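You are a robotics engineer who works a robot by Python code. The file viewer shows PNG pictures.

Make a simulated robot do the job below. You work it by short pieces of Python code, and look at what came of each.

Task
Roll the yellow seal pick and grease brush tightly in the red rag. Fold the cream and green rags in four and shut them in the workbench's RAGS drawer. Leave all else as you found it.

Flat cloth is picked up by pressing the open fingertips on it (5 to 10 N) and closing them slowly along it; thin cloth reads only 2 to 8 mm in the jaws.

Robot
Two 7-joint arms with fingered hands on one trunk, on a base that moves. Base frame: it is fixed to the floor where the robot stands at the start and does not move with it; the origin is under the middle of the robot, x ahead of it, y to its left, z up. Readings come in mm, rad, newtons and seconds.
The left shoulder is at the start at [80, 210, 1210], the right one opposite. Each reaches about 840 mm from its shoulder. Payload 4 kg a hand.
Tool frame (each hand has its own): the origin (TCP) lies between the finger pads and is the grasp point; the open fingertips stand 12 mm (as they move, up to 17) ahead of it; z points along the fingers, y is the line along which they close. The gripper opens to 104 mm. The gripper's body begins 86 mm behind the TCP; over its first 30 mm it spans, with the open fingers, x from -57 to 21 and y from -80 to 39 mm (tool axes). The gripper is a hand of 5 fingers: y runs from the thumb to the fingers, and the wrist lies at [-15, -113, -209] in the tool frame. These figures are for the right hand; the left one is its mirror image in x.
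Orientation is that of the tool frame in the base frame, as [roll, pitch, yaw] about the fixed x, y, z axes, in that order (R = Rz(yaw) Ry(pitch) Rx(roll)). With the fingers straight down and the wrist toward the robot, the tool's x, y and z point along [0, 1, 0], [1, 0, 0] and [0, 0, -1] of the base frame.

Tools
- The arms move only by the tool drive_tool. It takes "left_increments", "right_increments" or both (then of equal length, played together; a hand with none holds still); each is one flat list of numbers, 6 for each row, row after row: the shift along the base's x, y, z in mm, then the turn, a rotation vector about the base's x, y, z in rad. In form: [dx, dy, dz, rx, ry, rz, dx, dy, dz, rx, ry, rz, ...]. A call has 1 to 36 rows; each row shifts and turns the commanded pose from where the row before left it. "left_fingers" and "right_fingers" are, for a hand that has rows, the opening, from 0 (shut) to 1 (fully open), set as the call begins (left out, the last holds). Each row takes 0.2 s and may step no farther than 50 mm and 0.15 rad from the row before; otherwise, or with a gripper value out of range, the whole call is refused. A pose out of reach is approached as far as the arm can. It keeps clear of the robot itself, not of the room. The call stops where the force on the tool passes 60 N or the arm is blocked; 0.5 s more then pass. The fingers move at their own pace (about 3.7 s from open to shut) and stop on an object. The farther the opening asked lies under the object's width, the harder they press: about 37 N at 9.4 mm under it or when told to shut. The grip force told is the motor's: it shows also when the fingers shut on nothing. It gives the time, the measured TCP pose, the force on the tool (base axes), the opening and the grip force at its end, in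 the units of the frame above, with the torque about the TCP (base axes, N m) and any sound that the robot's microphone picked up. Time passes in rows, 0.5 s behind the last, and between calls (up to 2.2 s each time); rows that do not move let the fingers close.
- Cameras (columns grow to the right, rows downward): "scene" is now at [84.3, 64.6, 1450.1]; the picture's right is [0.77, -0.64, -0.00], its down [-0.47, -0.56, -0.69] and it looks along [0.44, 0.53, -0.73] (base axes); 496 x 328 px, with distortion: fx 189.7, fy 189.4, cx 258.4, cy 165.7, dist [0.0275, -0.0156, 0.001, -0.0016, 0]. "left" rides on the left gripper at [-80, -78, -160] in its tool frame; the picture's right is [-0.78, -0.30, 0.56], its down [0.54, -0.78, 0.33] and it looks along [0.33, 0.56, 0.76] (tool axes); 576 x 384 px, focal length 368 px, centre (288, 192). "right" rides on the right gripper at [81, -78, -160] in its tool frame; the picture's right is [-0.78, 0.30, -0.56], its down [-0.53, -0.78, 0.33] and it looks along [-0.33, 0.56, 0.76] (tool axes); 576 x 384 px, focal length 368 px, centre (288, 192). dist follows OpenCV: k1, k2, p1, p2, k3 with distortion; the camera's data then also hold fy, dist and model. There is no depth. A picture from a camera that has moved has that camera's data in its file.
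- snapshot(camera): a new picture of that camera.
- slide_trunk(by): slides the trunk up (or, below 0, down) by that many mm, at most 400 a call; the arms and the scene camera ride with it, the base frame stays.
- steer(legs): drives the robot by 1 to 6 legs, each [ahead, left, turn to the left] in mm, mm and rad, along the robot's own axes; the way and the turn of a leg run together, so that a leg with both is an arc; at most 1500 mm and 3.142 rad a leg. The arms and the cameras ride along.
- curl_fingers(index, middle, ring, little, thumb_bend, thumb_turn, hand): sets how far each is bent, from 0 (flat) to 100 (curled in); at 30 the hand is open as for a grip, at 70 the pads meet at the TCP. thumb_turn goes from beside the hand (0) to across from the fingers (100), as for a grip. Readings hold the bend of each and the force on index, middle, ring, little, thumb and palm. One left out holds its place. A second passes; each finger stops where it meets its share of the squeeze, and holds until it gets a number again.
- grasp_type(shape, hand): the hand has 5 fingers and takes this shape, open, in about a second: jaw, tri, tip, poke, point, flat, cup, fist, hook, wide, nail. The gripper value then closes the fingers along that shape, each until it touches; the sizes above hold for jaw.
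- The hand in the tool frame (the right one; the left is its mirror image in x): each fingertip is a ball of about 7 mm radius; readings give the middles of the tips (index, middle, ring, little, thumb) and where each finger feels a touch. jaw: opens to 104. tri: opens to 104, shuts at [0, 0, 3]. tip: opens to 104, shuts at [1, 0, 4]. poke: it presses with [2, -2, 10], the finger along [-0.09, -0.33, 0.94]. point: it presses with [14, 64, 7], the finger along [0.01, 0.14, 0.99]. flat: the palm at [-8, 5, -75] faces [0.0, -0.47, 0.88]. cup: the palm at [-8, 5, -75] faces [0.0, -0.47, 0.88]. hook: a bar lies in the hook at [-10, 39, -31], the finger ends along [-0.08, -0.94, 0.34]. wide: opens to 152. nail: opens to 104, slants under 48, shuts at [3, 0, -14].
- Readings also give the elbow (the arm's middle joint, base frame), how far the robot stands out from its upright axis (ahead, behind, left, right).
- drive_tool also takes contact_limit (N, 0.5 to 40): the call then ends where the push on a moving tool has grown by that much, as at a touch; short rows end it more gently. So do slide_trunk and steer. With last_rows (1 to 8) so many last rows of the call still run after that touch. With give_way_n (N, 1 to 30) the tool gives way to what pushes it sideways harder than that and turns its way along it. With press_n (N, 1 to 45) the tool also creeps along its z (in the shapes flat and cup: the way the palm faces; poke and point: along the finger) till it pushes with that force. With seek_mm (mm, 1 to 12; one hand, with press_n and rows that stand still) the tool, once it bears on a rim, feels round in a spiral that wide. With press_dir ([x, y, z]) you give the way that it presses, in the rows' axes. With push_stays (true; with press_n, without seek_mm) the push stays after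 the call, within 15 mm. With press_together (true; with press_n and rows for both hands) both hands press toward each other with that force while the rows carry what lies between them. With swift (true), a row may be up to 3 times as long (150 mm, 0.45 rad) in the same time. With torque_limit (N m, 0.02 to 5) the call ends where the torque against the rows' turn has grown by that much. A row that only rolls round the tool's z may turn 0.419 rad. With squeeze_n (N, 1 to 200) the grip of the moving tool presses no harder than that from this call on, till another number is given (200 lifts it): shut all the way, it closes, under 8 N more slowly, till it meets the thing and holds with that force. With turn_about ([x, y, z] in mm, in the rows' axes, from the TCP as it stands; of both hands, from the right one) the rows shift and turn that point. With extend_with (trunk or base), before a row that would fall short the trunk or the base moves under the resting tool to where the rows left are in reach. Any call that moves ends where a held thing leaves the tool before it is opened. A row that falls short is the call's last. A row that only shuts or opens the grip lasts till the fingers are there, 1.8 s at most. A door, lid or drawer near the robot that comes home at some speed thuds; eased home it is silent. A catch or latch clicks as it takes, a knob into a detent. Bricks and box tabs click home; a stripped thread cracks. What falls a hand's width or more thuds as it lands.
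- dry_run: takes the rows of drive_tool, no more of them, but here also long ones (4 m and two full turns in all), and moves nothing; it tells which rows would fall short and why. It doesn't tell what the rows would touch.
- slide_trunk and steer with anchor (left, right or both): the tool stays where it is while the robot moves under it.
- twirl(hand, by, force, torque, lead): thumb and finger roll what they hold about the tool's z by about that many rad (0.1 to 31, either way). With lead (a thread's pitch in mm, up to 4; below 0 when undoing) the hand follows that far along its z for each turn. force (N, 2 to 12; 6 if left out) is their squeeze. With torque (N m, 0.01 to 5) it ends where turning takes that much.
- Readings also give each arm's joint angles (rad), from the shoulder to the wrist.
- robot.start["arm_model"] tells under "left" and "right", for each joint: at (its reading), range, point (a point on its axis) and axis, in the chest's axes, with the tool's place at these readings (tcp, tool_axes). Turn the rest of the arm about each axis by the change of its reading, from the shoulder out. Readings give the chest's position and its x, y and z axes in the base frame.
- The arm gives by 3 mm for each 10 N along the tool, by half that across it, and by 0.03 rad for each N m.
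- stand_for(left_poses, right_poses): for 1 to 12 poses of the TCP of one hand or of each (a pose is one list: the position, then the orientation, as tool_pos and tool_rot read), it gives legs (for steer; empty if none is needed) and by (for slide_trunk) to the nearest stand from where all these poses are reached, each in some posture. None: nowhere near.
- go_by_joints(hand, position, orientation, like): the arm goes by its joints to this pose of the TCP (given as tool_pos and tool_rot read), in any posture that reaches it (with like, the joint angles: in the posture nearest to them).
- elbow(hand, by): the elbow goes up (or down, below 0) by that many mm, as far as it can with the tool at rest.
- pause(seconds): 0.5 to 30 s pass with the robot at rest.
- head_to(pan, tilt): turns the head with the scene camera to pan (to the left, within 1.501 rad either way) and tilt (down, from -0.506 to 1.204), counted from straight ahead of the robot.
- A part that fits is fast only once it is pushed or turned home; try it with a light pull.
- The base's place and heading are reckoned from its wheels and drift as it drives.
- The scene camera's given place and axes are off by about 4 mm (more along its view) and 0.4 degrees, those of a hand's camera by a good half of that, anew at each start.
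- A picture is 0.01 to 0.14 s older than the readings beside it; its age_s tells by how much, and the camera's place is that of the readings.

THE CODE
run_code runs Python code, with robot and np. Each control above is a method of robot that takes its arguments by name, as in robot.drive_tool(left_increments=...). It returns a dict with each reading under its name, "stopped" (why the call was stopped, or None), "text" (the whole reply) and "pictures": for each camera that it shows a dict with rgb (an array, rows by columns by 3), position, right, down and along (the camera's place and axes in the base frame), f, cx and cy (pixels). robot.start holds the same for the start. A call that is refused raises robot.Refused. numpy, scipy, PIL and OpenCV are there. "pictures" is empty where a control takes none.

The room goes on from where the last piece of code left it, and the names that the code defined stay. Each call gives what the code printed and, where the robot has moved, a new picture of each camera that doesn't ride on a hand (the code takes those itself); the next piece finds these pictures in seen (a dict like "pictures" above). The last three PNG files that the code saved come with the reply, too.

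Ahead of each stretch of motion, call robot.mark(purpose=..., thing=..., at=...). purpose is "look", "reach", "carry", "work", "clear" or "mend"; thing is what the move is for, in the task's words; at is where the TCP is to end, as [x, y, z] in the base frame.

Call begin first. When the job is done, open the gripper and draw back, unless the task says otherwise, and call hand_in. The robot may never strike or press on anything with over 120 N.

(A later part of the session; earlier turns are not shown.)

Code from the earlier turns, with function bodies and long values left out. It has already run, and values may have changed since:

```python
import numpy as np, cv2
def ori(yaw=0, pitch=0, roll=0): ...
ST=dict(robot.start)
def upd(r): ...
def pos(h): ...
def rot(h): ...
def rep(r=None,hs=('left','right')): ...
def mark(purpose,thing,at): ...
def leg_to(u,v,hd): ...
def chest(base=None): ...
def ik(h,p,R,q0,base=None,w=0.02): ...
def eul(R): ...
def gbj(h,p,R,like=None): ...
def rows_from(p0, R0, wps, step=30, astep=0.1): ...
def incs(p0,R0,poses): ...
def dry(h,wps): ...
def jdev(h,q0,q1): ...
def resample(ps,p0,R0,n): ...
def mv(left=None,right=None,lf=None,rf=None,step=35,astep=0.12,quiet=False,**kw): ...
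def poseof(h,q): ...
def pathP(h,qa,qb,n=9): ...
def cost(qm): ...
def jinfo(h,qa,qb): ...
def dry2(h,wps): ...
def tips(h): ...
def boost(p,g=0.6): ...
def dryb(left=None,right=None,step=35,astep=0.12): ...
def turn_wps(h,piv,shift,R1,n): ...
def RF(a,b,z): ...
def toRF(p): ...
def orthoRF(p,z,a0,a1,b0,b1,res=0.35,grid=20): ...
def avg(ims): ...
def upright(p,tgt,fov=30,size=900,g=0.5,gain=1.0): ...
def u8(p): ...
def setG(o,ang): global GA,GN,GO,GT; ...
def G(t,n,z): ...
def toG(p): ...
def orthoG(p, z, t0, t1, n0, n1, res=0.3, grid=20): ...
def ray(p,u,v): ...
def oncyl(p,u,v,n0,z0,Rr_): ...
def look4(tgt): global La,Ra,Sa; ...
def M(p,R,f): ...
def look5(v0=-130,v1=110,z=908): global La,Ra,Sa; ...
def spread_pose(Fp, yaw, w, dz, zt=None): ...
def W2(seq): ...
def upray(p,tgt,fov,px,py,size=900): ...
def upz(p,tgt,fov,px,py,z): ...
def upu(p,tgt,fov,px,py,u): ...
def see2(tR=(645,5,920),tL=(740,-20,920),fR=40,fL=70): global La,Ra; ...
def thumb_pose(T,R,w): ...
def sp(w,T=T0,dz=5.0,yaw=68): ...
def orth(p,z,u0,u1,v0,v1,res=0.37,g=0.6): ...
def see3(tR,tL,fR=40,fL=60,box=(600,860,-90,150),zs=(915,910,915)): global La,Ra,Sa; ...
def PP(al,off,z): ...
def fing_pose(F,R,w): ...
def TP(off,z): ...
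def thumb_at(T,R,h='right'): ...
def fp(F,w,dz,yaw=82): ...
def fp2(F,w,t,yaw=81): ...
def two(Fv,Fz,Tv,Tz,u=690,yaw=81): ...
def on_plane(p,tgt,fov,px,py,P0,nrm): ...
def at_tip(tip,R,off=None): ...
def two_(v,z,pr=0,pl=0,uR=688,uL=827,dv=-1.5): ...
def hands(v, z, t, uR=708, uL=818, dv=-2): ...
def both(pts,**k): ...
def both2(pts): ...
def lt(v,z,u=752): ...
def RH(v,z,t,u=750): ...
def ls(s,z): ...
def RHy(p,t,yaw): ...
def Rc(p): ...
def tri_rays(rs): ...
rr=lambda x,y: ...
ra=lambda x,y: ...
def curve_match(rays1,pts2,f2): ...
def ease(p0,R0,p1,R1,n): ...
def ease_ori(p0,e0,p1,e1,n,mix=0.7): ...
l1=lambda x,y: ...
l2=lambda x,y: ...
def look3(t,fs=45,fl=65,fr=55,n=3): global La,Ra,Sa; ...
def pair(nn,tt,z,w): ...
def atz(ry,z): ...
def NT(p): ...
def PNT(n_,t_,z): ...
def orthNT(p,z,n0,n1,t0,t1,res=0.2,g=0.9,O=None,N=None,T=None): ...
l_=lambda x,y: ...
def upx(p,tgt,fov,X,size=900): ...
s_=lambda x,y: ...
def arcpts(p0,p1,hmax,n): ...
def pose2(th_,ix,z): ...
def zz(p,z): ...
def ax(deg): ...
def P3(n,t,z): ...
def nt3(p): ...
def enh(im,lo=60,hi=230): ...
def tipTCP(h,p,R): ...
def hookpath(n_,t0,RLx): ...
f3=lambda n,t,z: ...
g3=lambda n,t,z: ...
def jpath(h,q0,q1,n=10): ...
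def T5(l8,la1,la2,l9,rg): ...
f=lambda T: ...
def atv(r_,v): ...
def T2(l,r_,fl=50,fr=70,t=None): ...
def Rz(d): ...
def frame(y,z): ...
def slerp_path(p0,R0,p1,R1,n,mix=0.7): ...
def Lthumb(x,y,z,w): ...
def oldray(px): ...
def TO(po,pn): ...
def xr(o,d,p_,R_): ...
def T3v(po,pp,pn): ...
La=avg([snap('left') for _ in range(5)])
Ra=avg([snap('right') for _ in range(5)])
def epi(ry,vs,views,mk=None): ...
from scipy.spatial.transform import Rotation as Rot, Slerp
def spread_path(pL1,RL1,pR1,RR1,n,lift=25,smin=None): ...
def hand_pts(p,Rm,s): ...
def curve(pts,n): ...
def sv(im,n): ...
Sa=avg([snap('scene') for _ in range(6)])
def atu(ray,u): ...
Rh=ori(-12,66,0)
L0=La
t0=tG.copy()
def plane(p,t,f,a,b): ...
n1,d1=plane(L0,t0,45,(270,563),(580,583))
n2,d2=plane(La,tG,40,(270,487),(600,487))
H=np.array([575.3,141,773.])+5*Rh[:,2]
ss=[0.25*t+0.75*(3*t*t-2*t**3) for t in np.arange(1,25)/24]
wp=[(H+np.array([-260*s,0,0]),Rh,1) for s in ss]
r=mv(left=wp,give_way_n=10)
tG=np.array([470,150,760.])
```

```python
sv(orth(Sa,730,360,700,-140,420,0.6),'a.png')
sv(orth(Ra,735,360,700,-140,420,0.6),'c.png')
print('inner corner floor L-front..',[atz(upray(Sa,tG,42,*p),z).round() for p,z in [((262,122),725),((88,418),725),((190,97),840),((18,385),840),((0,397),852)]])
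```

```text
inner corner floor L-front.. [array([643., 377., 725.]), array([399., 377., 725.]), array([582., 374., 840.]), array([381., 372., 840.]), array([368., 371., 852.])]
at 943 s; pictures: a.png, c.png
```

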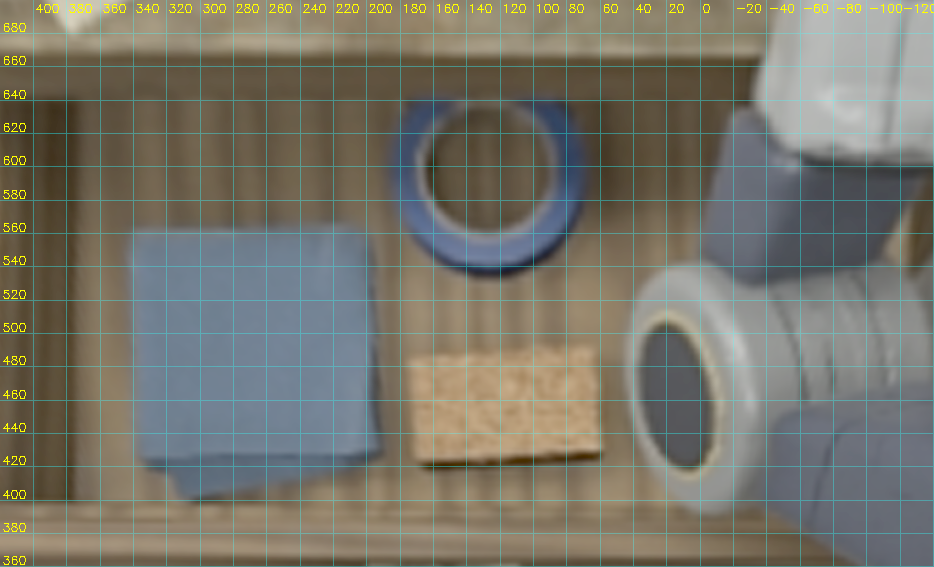

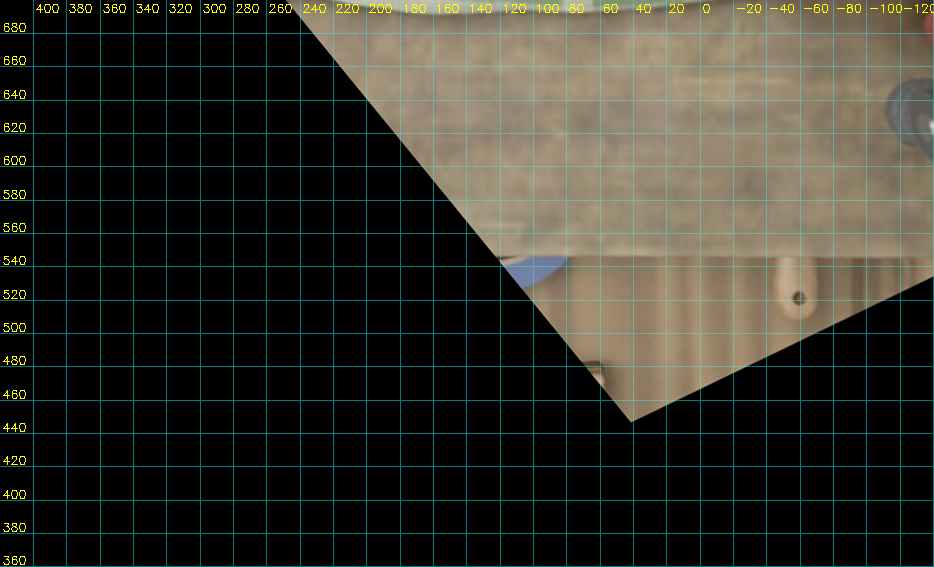

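```python
def multi(p0,R0,keys,ns):
    # smooth path through key poses
    P=[p0]+[k[0] for k in keys]; Rs=[R0]+[k[1] for k in keys]
    tt=np.r_[0,np.cumsum(ns)].astype(float)
    from scipy.interpolate import PchipInterpolator
    cs=PchipInterpolator(tt,np.array(P)); S=Slerp(tt,Rot.from_matrix(Rs))
    return [(cs(t),S(t).as_matrix(),1) for t in np.arange(1,tt[-1]+1)]
RgL=ori(-86,0.6,0); RgR=ori(94,0.6,0)
pl=pos('left')
keysL=[(pl-30*Rh[:,2],Rh),(np.array([300,165,880.]),ori(-25,50,0)),(np.array([480,190,1000.]),ori(-55,20,0)),(np.array([757,80,985.]),RgL)]
wl=multi(pl,Rh,keysL,[3,6,9,12])
dryb(left=wl)
wr=multi(pos('right'),rot('right'),[(np.array([660,0,990.]),ori(50,5,0)),(np.array([672,55,985.]),RgR)],[15,15])
dryb(right=wr)
```

```text
30 ['left hand would fall short: row 13, 14, 15, 16, 17, 18, 19, 20, 21, 22, 23, 24, 25, 26, 27, 28, 29 (row 13: joint 1, 2 at its end (1 is at the shoulder); short by 26.0 mm and 0.07 rad; another posture of the arm reaches the last pose; with extend_with the robot looks for a place from which the rows are in reach)']
30 ['every row is in reach']
at 943 s; pictures: scene
```

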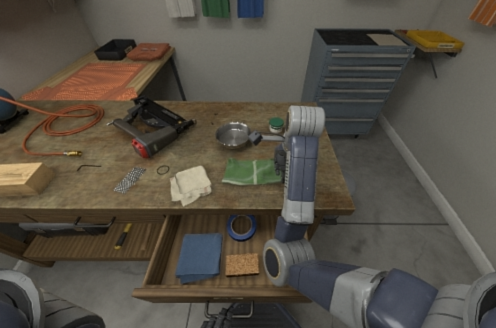

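```python
dz=np.array([0,0,-110.])
for keysL in [
 [(pl-30*Rh[:,2],Rh),(np.array([330,165,920.])+dz,ori(-20,55,0)),(np.array([540,190,990.])+dz,ori(-35,25,0)),(np.array([757,80,985.])+dz,RgL)],
 [(pl-30*Rh[:,2],Rh),(np.array([330,165,920.])+dz,ori(-30,55,0)),(np.array([540,190,990.])+dz,ori(-65,30,0)),(np.array([757,80,985.])+dz,RgL)],
 [(pl-30*Rh[:,2],Rh),(np.array([330,165,920.])+dz,ori(-20,60,0)),(np.array([600,150,980.])+dz,ori(-30,45,0)),(np.array([757,80,985.])+dz,RgL)]]:
    wl=multi(pl,Rh,keysL,[3,4,11,14]); dryb(left=wl)
print('no trunk')
for keysL in [
 [(pl-30*Rh[:,2],Rh),(np.array([300,165,880.]),ori(-20,60,0)),(np.array([620,150,970.]),ori(-30,45,0)),(np.array([757,80,985.]),RgL)],
 [(pl-30*Rh[:,2],Rh),(np.array([300,165,880.]),ori(-35,60,0)),(np.array([560,150,970.]),ori(-75,45,0)),(np.array([757,80,985.]),RgL)]]:
    wl=multi(pl,Rh,keysL,[3,6,12,14]); dryb(left=wl)
```

```text
32 ['every row is in reach']
32 ['left hand would fall short: row 23, 24, 25, 26, 27, 28, 29, 30, 31, 32 (row 23: joint 1 at its end (1 is at the shoulder); short by 13.0 mm and 0.035 rad; another posture of the arm reaches the last pose; with extend_with the robot looks for a place from which the rows are in reach)']
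32 ['left hand would fall short: row 24, 25, 26, 27, 28, 29, 30, 31, 32 (row 24: joint 1 at its end (1 is at the shoulder); short by 14.0 mm and 0.087 rad; another posture of the arm reaches the last pose; with extend_with the robot looks for a place from which the rows are in reach)']
no trunk
35 ['left hand would fall short: row 23, 24, 25, 26, 27, 28, 29, 30, 31, 32, 33, 34, 35 (row 23: joint 1, 2, 5 at its end (1 is at the shoulder); short by 4.0 mm and 0.017 rad; another posture of the arm reaches the last pose; with extend_with the robot looks for a place from which the rows are in reach)']
35 ['left hand would fall short: row 13, 14, 15, 16, 17, 18, 19, 20, 21, 22, 23, 24, 25, 26, 27, 28, 29, 30, 31, 32, 33, 34, 35 (row 13: joint 1, 2 at its end (1 is at the shoulder); short by 17.0 mm and 0.052 rad; another posture of the arm reaches the last pose; with extend_with the robot looks for a place from which the rows are in reach)']
at 943 s; pictures: scene
```

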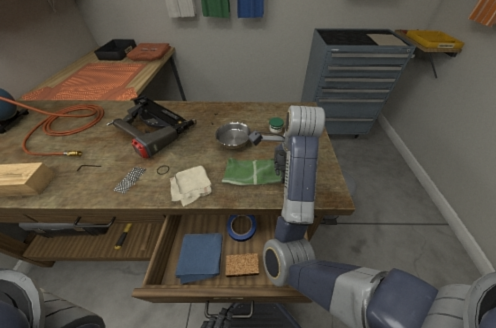

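```python
mark('clear','RAGS drawer',pl-30*Rh[:,2]+np.array([0,0,110.]))
pc=pl-4*Rh[:,2]
r=mv(left=[(pc,Rh,7),(pl-32*Rh[:,2],Rh,4)],lf=0.33,squeeze_n=15)
print(r['stopped'])
r=robot.slide_trunk(by=110); upd(r); print(r['stopped'],pos('left'),pos('right'),ST['chest position'])
keysL=[(np.array([330,165,925.]),ori(-20,55,0)),(np.array([540,190,990.]),ori(-35,25,0)),(np.array([757,85,985.]),RgL)]
wl=multi(pos('left'),rot('left'),keysL,[4,11,15])
wr=multi(pos('right'),rot('right'),[(np.array([655,0,1030.]),ori(55,5,0)),(np.array([672,50,985.]),RgR)],[15,15])
dryb(left=wl,right=wr)
```

```text
left p [287.3 145.1 787. ] z [ 0.89 -0.2  -0.4 ] y [ 0.39 -0.09  0.92] F [0.5 0.8 1.9] w 34.6 gf 0.0 ff [0.1, 0.1, 0.1, 0.0, 0.0, 0.0] elb [  18.  346. 1033.] q [-0.29 -0.87 -0.44  1.13  0.26  1.61 -0.41]
  > left joints allow a turn about the tool's z of: [1.745, -0.175]
None
None [287.475 144.486 896.7  ] [ 641.647  -18.019 1089.3  ] [131.7, 119.3, 1321.7]
30 ['every row is in reach']
at 949 s; pictures: scene
```

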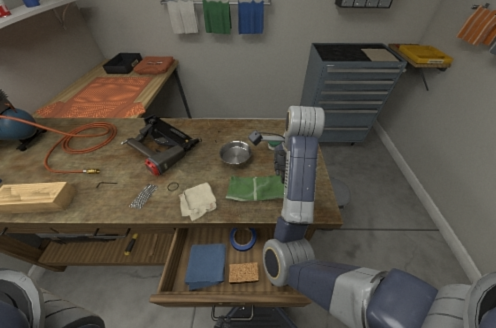

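```python
HS=np.array([(7,25,3,7),(-9,25,4,7),(0,38,-10,16),(0,48,-38,18),(5,35,-80,16),(-15,35,-82,16),(-40,30,-85,16),(-35,10,-50,22),(0,-25,2,8),(0,-35,-20,11),(0,-42,-60,16),(0,-45,-100,24),(-18,-5,-110,38),(-18,-45,-145,36),(-15,-113,-209,48),(-15,-80,-175,36),(81,-78,-160,22),(45,-85,-170,12)],float)
def hsph(h,p,R):
    X=HS[:,:3].copy()
    if h=='left': X[:,0]*=-1
    return p+X@R.T
def hgap(l,r_):
    A=hsph('left',l[0],l[1]); Bq=hsph('right',r_[0],r_[1])
    D=np.linalg.norm(A[:,None]-Bq[None],axis=2)-HS[:,3][:,None]-HS[:,3][None]
    return D.min()
keysL=[(np.array([330,165,925.]),ori(-20,55,0)),(np.array([545,200,990.]),ori(-35,25,0)),(np.array([735,140,990.]),ori(-72,7,0)),(np.array([758,80,985.]),RgL)]
wl=multi(pos('left'),rot('left'),keysL,[4,11,10,6])
wr=multi(pos('right'),rot('right'),[(np.array([645,-35,1040.]),ori(55,3,0)),(np.array([660,-15,1000.]),ori(85,1,0)),(np.array([670,45,985.]),RgR)],[15,10,6])
dryb(left=wl,right=wr)
print([round(hgap(a,b)) for a,b in zip(wl,wr)])
print(hgap((np.array([757,66,914.]),RgL),(np.array([672,66,914.]),RgR)))
```

```text
31 ['left hand would fall short: row 20, 21, 22, 23, 24, 25, 26, 27, 28, 29, 30, 31 (row 20: joint 1 at its end (1 is at the shoulder); short by 15.0 mm and 0.052 rad; another posture of the arm reaches the last pose; with extend_with the robot looks for a place from which the rows are in reach)']
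[364, 355, 345, 335, 323, 311, 296, 280, 266, 254, 241, 225, 208, 191, 176, 161, 145, 129, 114, 101, 91, 84, 79, 76, 72, 66, 50, 34, 21, 17, 19]
8.265902057051697
at 949 s; pictures: scene
```

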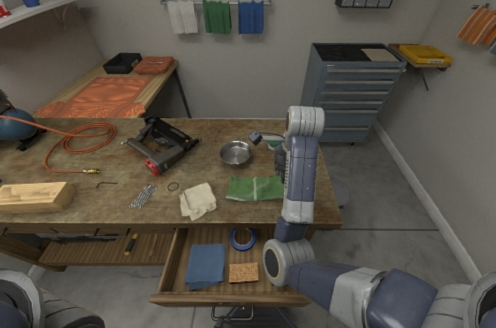

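```python
def tail(R,u,ud):
    return [(np.array([u,66,914.]),R,2),(np.array([u,66,1060.]),R,3),(np.array([ud,-70,1050.]),R,6),(np.array([ud,-75,860.]),R,4),(np.array([ud,30,745.]),R,4)]
def coarse(w,k=2): return [(p,R,1) for p,R,_ in w[k-1::k]]+([] if len(w)%k==0 else [w[-1]])
for keysL,ns in [([(np.array([330,165,925.]),ori(-20,55,0)),(np.array([540,190,990.]),ori(-35,25,0)),(np.array([758,80,985.]),RgL)],[4,11,16]),
  ([(np.array([330,170,925.]),ori(-15,50,0)),(np.array([530,210,990.]),ori(-20,5,-10)),(np.array([720,150,990.]),ori(-60,0,-5)),(np.array([758,80,985.]),RgL)],[4,11,10,6])]:
    wl=multi(pos('left'),rot('left'),keysL,ns)
    dryb(left=wl,right=wr)
    print([round(hgap(a,b)) for a,b in zip(wl,wr)])
    try: dryb(left=coarse(wl)+tail(RgL,757,500),right=coarse(wr)+tail(RgR,672,415),step=200,astep=1)
    except Exception as e: print(e)
```

```text
31 ['every row is in reach']
[364, 355, 345, 335, 323, 310, 294, 277, 262, 249, 234, 218, 201, 185, 170, 157, 144, 131, 117, 104, 90, 78, 66, 55, 46, 39, 34, 21, 6, 7, 19]
35 ['every row is in reach']
31 ['left hand would fall short: row 10, 11, 12, 13, 14, 20, 21, 22, 23, 24, 25, 26, 27, 28, 29, 30, 31 (row 10: joint 1, 2 at its end (1 is at the shoulder); short by 12.0 mm and 0.035 rad; another posture of the arm reaches the last pose; with extend_with the robot looks for a place from which the rows are in reach)']
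[363, 354, 345, 335, 325, 313, 297, 283, 272, 261, 248, 232, 218, 204, 191, 176, 161, 145, 131, 117, 105, 96, 89, 83, 78, 72, 55, 38, 24, 18, 19]
35 ['left hand would fall short: row 5, 6, 7, 8, 9, 10, 11, 12, 13, 14, 15, 16, 17, 18, 19, 20, 21, 22, 23, 24, 25, 26, 27, 28, 29, 30, 31, 32, 33, 34, 35 (row 5: joint 1, 2 at its end (1 is at the shoulder); short by 12.0 mm and 0.035 rad; another posture of the arm reaches the last pose; with extend_with the robot looks for a place from which the rows are in reach)']
at 949 s; pictures: scene
```

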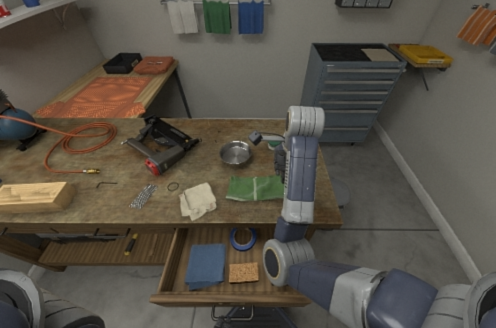

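```python
wl=multi(pos('left'),rot('left'),[(np.array([330,165,925.]),ori(-20,55,0)),(np.array([540,190,990.]),ori(-35,25,0)),(np.array([758,80,985.]),RgL)],[4,11,16])
wr=multi(pos('right'),rot('right'),[(np.array([640,-35,1040.]),ori(55,3,0)),(np.array([648,-20,1000.]),ori(85,1,0)),(np.array([658,30,985.]),RgR)],[15,10,6])
dryb(left=wl,right=wr); print(min(hgap(a,b) for a,b in zip(wl,wr)))
mark('reach','green rag',np.array([672,66,914.]))
r=mv(left=wl,right=wr,lf=0.36,rf=0.36)
tG=np.array([720,66,905.])
look3(tG,25,60,60,3)
```

```text
31 ['every row is in reach']
19.958515518775478
left p [759.   79.3 984.9] z [ 0.   -0.01 -1.  ] y [ 0.07 -1.    0.01] F [-1.8  1.   0.9] w 38.8 gf 0.0 ff [0.0, 0.0, 0.1, 0.1, 0.0, 0.1] elb [ 466.  175. 1141.] q [-0.36  0.98  0.57  0.81  0.19 -1.65 -1.48]
right p [658.2  29.8 985.5] z [-0.    0.01 -1.  ] y [-0.07  1.    0.01] F [0.3 0.3 0.8] w 38.8 gf 0.1 ff [0.1, 0.0, 0.0, 0.0, 0.1, 0.0] elb [ 400.  -62. 1081.] q [-0.47  0.69  0.52  1.29  0.36 -1.9  -1.46]
  > left joints allow a turn about the tool's z of: [0.524, -2.269]
  > right joints allow a turn about the tool's z of: [2.618, -2.094]
at 956 s; pictures: scene, a.png, b.png, c.png
```

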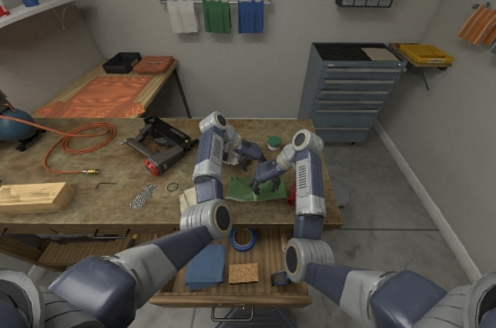

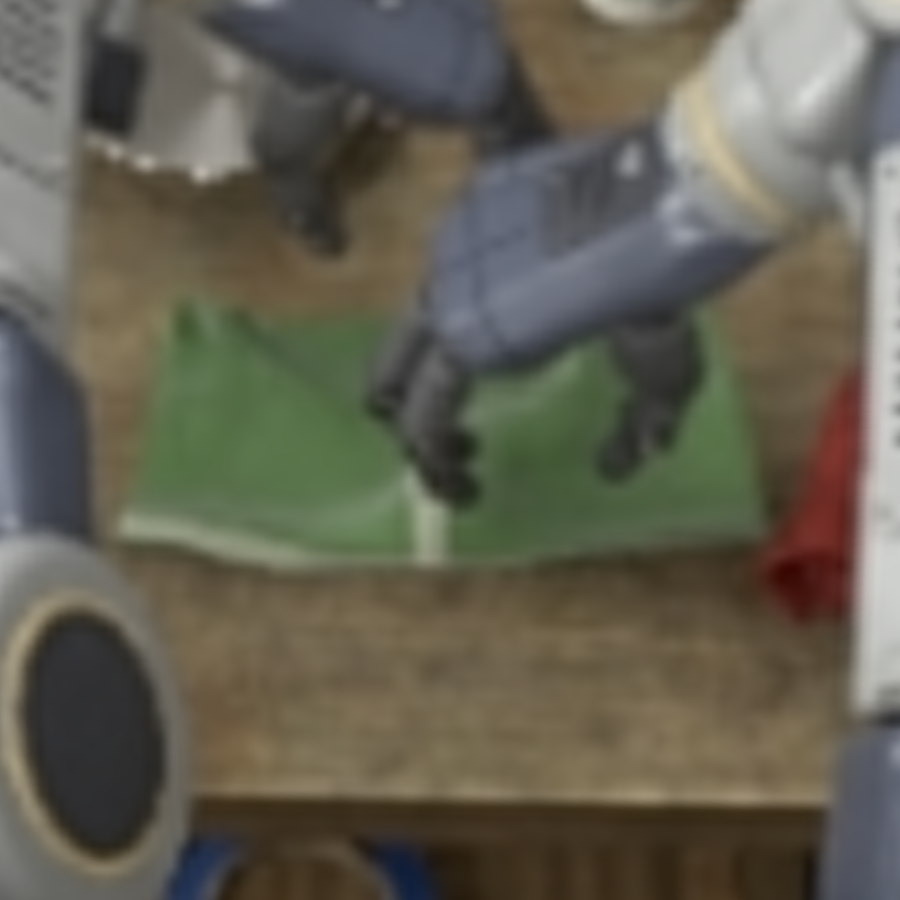

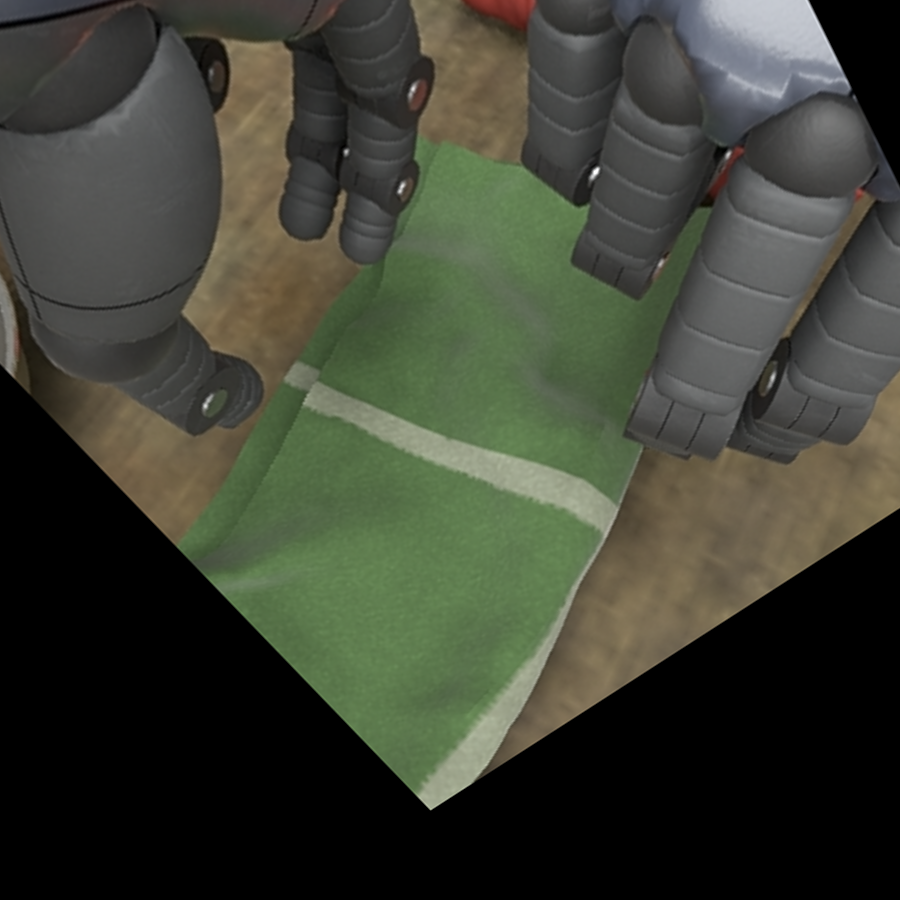

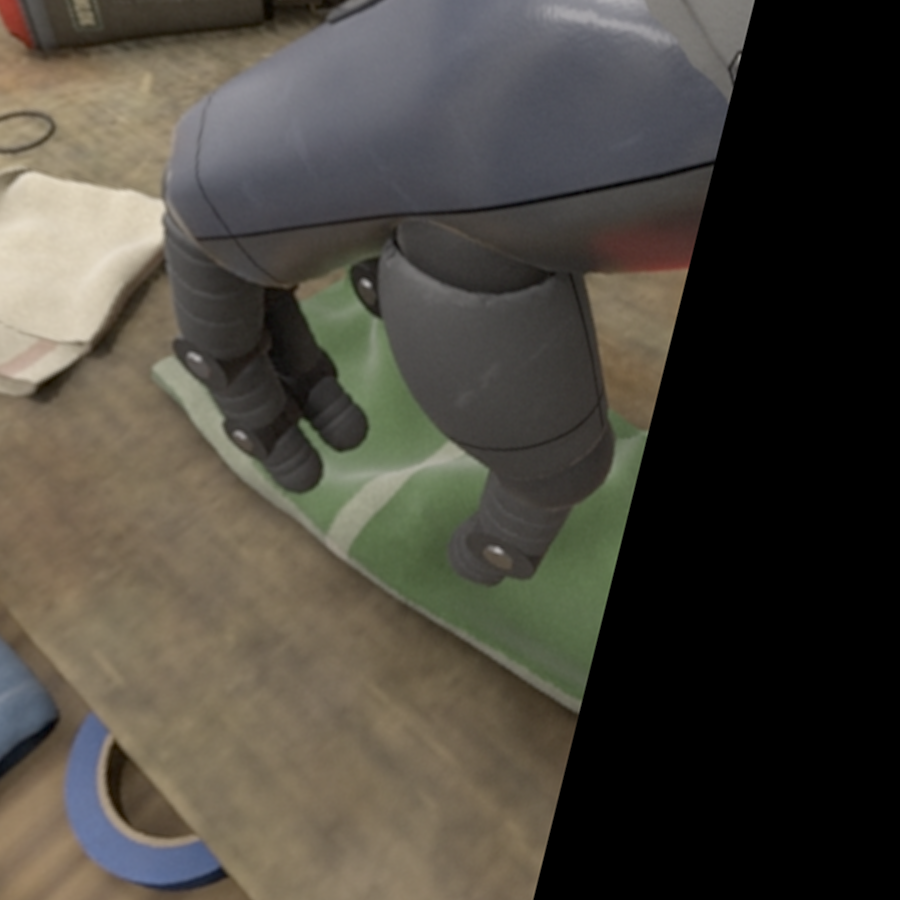

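```python
sv(orth(Sa,735,360,700,-140,420,0.6),'a.png')
sv(orth(La,906,620,820,-70,230,0.33),'b.png'); sv(orth(Ra,906,620,820,-70,230,0.33),'c.png')
print(tri_rays([upray(La,tG,60,611,520),upray(Ra,tG,60,335,548)]))
```

```text
(array([661.3,  65. , 908.2]), [1.9, 1.9])
at 956 s; pictures: a.png, b.png, c.png
```

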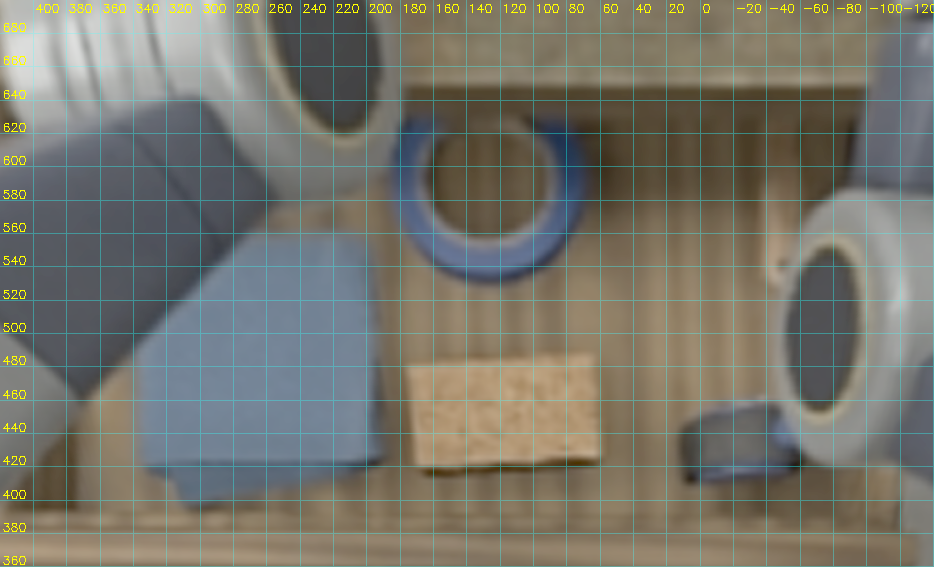

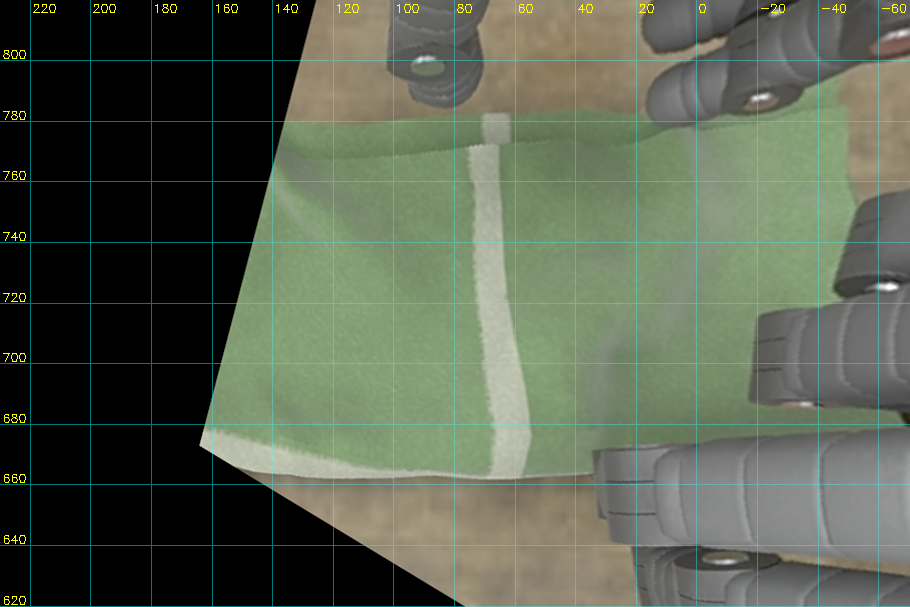

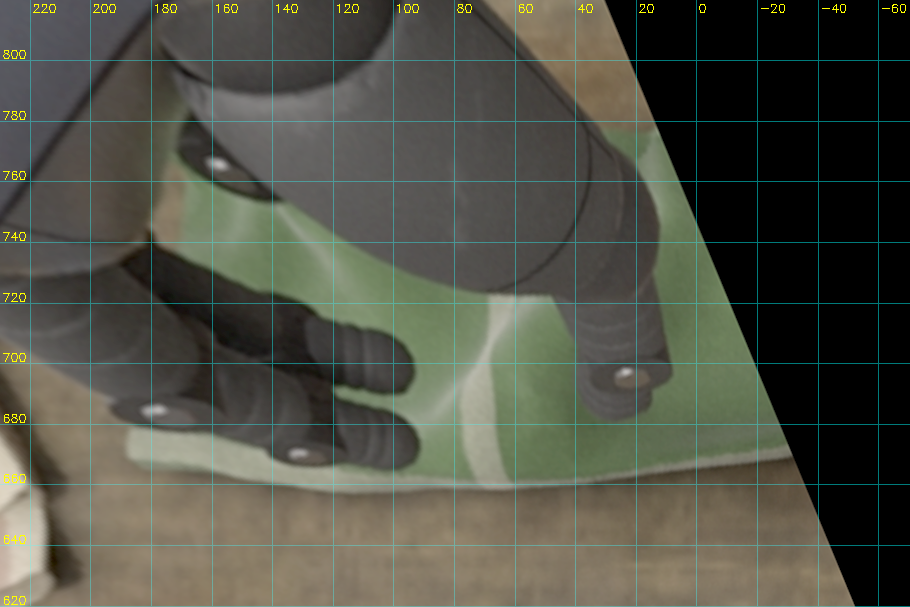

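```python
RgL=ori(-88,0.6,0); RgR=ori(92,0.6,0)
PL=np.array([760,67,917.]); PR=np.array([676,64,917.])
wl=multi(pos('left'),rot('left'),[(PL+[0,2,30],RgL),(PL,RgL)],[4,4])
wr=multi(pos('right'),rot('right'),[(PR+[-2,-3,30],RgR),(PR,RgR)],[4,4])
dryb(left=wl,right=wr); print(min(hgap(a,b) for a,b in zip(wl,wr)))
mark('reach','green rag',PR)
r=mv(left=wl,right=wr,lf=0.31,rf=0.31)
r=mv(left=[(PL,RgL,5)],right=[(PR,RgR,5)],press_n=8,squeeze_n=15)
print(tips('left')[[0,1,4]],tips('right')[[0,1,4]])
look3(tG,25,60,60,2)
```

```text
8 ['every row is in reach']
8.95886635953265
left p [759.8  67.6 916.6] z [-0.   -0.01 -1.  ] y [ 0.04 -1.    0.01] F [-0.9 -0.3  0.4] w 32.4 gf 0.0 ff [0.0, 0.1, 0.0, 0.0, 0.0, 0.0] elb [ 467.  184. 1137.] q [-0.32  0.96  0.56  0.58  0.21 -1.46 -1.58]
right p [675.6  63.8 917. ] z [ 0.    0.01 -1.  ] y [-0.04  1.    0.01] F [ 1.6 -0.4  3. ] w 32.0 gf 0.1 ff [0.0, 0.0, 0.0, 0.0, 0.1, 0.1] elb [ 395.  -61. 1078.] q [-0.49  0.68  0.5   1.06  0.35 -1.64 -1.5 ]
  > left joints allow a turn about the tool's z of: [0.175, -1.745]
  > right joints allow a turn about the tool's z of: [2.094, -1.047]
left p [761.2  67.  913.3] z [ 0.01 -0.   -1.  ] y [ 0.04 -1.    0.  ] F [-1.7  2.8  6.3] w 30.4 gf 4.5 ff [0.0, 0.1, 0.0, 0.1, 0.1, 0.0] elb [ 468.  185. 1138.] q [-0.32  0.97  0.55  0.56  0.21 -1.43 -1.58]
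right p [675.8  64.6 912.9] z [ 0.    0.01 -1.  ] y [-0.03  1.    0.01] F [ 1.3 -0.9  5.3] w 32.0 gf 0.0 ff [0.0, 0.1, 0.1, 0.0, 0.0, 0.0] elb [ 394.  -62. 1077.] q [-0.49  0.68  0.5   1.05  0.35 -1.62 -1.5 ]
  > left joints allow a turn about the tool's z of: [0.175, -1.745]
  > right joints allow a turn about the tool's z of: [2.094, -1.047]
[[754.15   45.537 910.837]
 [771.418  46.845 910.221]
 [759.546  88.059 912.12 ]] [[665.46   87.026 909.557]
 [684.133  88.228 908.937]
 [676.146  40.538 909.991]]
at 960 s; pictures: scene, a.png, b.png, c.png
```

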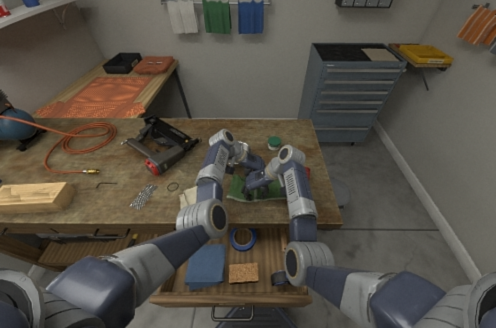

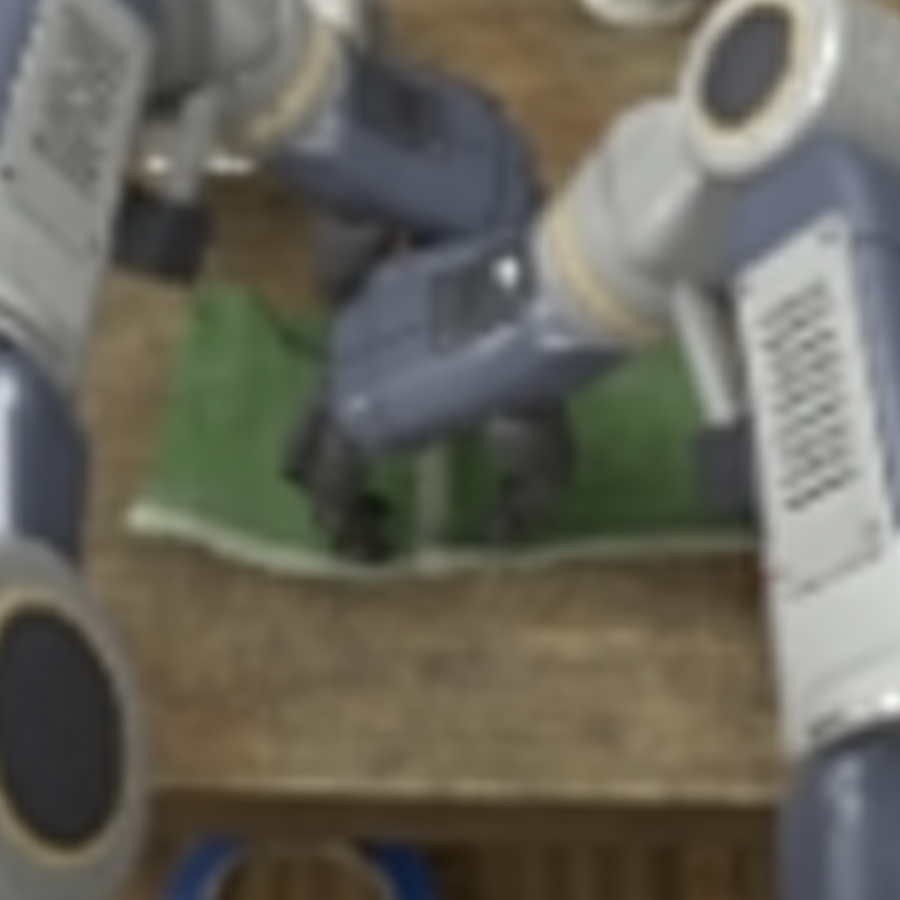

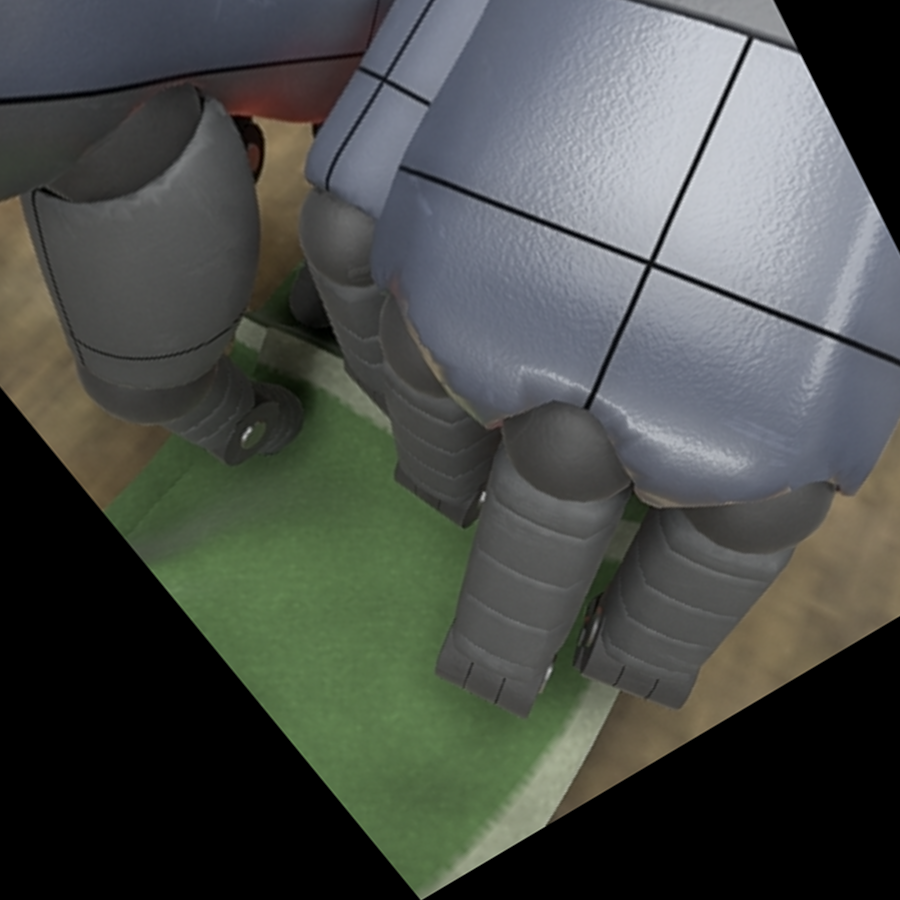

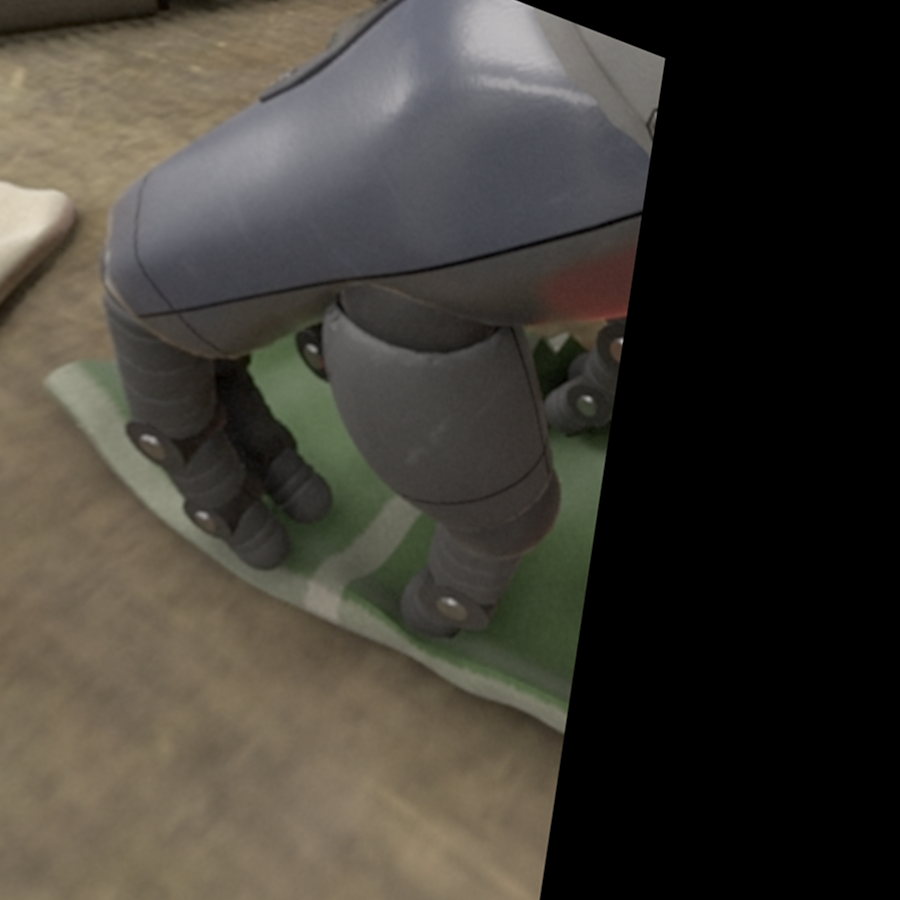

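```python
mark('work','green rag',pos('right'))
z0=[0.]*6*10
r=robot.drive_tool(left_increments=z0,right_increments=z0,left_fingers=0,right_fingers=0,press_n=8,squeeze_n=15); upd(r); rep(r,['left','right'])
for h in ('left','right'): print([np.round(rot(h).T@(t-pos(h)),1) for t in tips(h)[[0,1,4]]])
look3(tG,25,60,60,2)
```

```text
left p [760.7  64.8 912.7] z [ 0.01 -0.01 -1.  ] y [ 0.04 -1.    0.01] F [ 0.1 -0.2  7.9] w 10.4 gf 15.1 ff [0.0, 0.0, 0.0, 0.1, 0.0, 0.0] elb [ 468.  184. 1137.] q [-0.32  0.96  0.55  0.56  0.22 -1.43 -1.59]
right p [676.7  64.  913.5] z [ 0.    0.01 -1.  ] y [-0.03  1.    0.01] F [ 2.7 -2.1  6.6] w 0.0 gf 15.1 ff [0.1, 0.0, 0.0, 0.2, 0.0, 0.0] elb [ 394.  -62. 1077.] q [-0.49  0.68  0.5   1.05  0.35 -1.62 -1.5 ]
[array([-8.2,  9.9,  3.2]), array([9. , 9.3, 2.6]), array([-1.9, -4.3,  0.3])]
[array([8.1, 1.4, 3.6]), array([-7.6,  2.9,  4.1]), array([ -0. , -11.4,   4.4])]
at 964 s; pictures: scene, a.png, b.png, c.png
```

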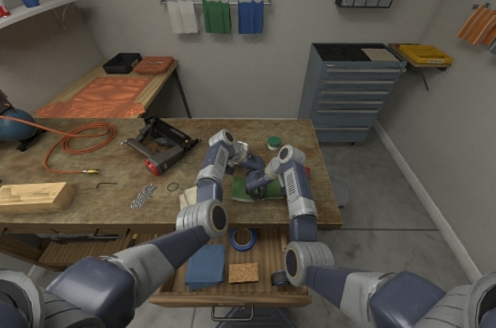

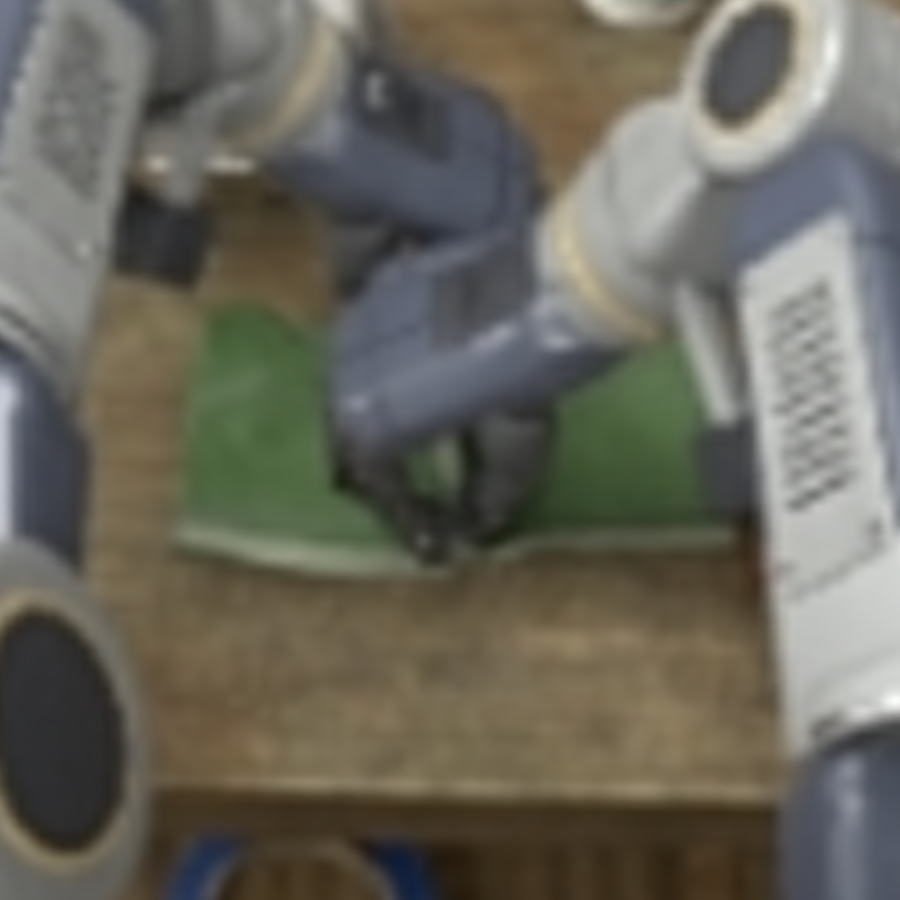

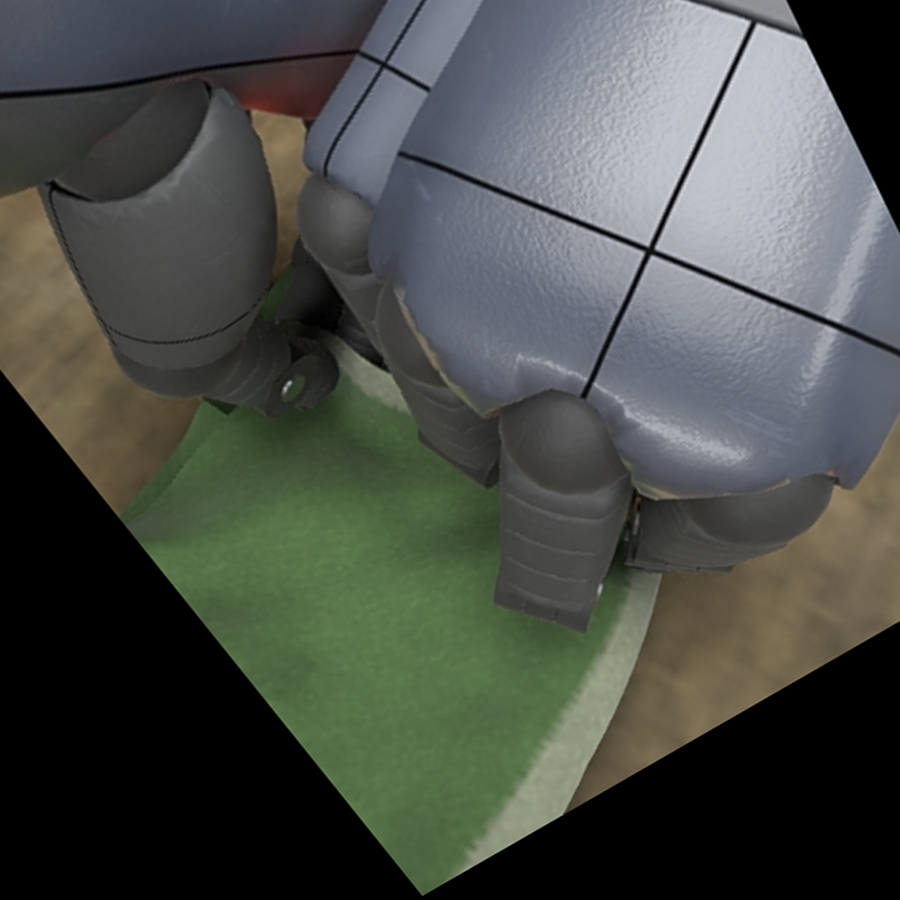

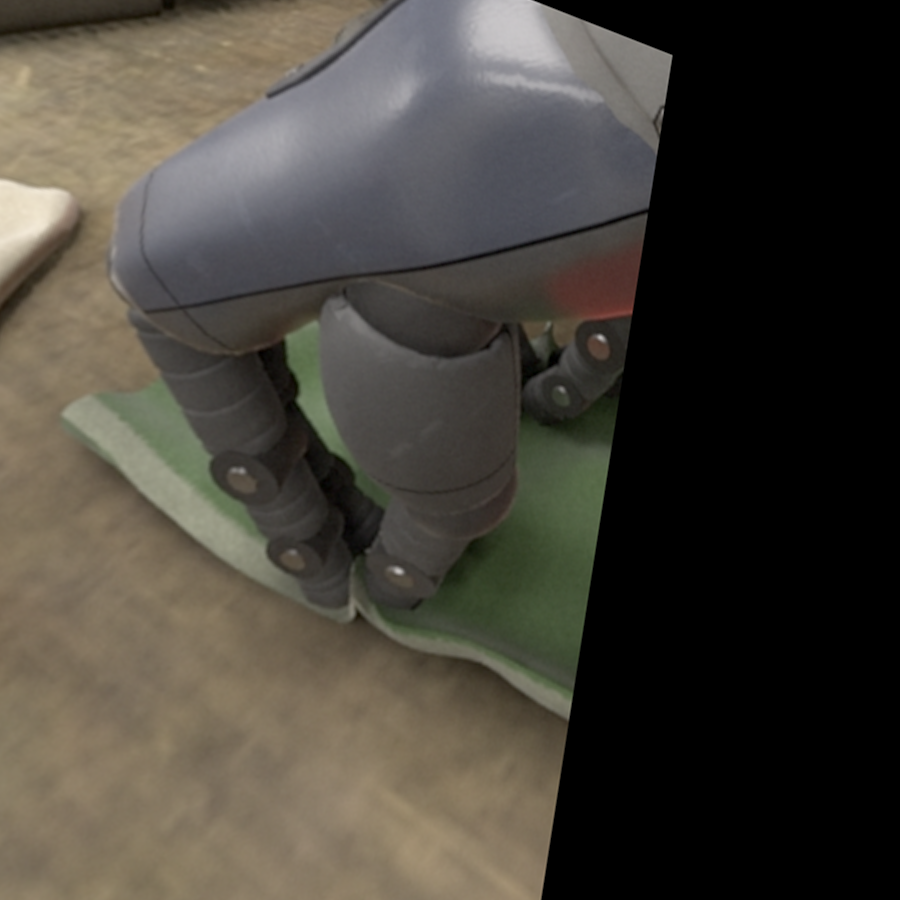

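```python
PL=np.array([760.5,65.5,913.]); PR=np.array([676,64,913.])
mark('work','green rag',PR+np.array([0,0,140.]))
r=mv(left=[(PL+[0,0,10],RgL,3),(PL+[0,0,55],RgL,5)],right=[(PR+[0,0,10],RgR,3),(PR+[0,0,55],RgR,5)])
for h in ('left','right'): print([np.round(rot(h).T@(t-pos(h)),1) for t in tips(h)[[0,1,4]]])
tG=np.array([720,66,925.])
look3(tG,25,60,60,2)
```

```text
left p [759.2  66.9 963. ] z [-0.01 -0.01 -1.  ] y [ 0.03 -1.    0.01] F [-0.4 -0.1 -0.6] w 9.6 gf 15.6 ff [0.0, 0.0, 0.1, 0.0, 0.1, 0.0] elb [ 469.  177. 1142.] q [-0.35  0.98  0.54  0.7   0.21 -1.58 -1.51]
right p [675.5  64.  965.2] z [-0.01  0.01 -1.  ] y [-0.03  1.    0.01] F [ 0.7 -1.  -1. ] w 0.0 gf 15.3 ff [0.0, 0.0, 0.0, 0.0, 0.1, 0.0] elb [ 404.  -56. 1086.] q [-0.49  0.72  0.48  1.16  0.35 -1.76 -1.42]
  > left joints allow a turn about the tool's z of: [0.349, -1.745]
  > right joints allow a turn about the tool's z of: [2.094, -1.222]
[array([-8.2,  9.9,  3.2]), array([9.2, 7.5, 1.8]), array([-1.9, -4.3,  0.3])]
[array([8.1, 1.4, 3.6]), array([-7.6,  2.9,  4.1]), array([ -0. , -11.4,   4.4])]
at 966 s; pictures: scene, a.png, b.png, c.png
```

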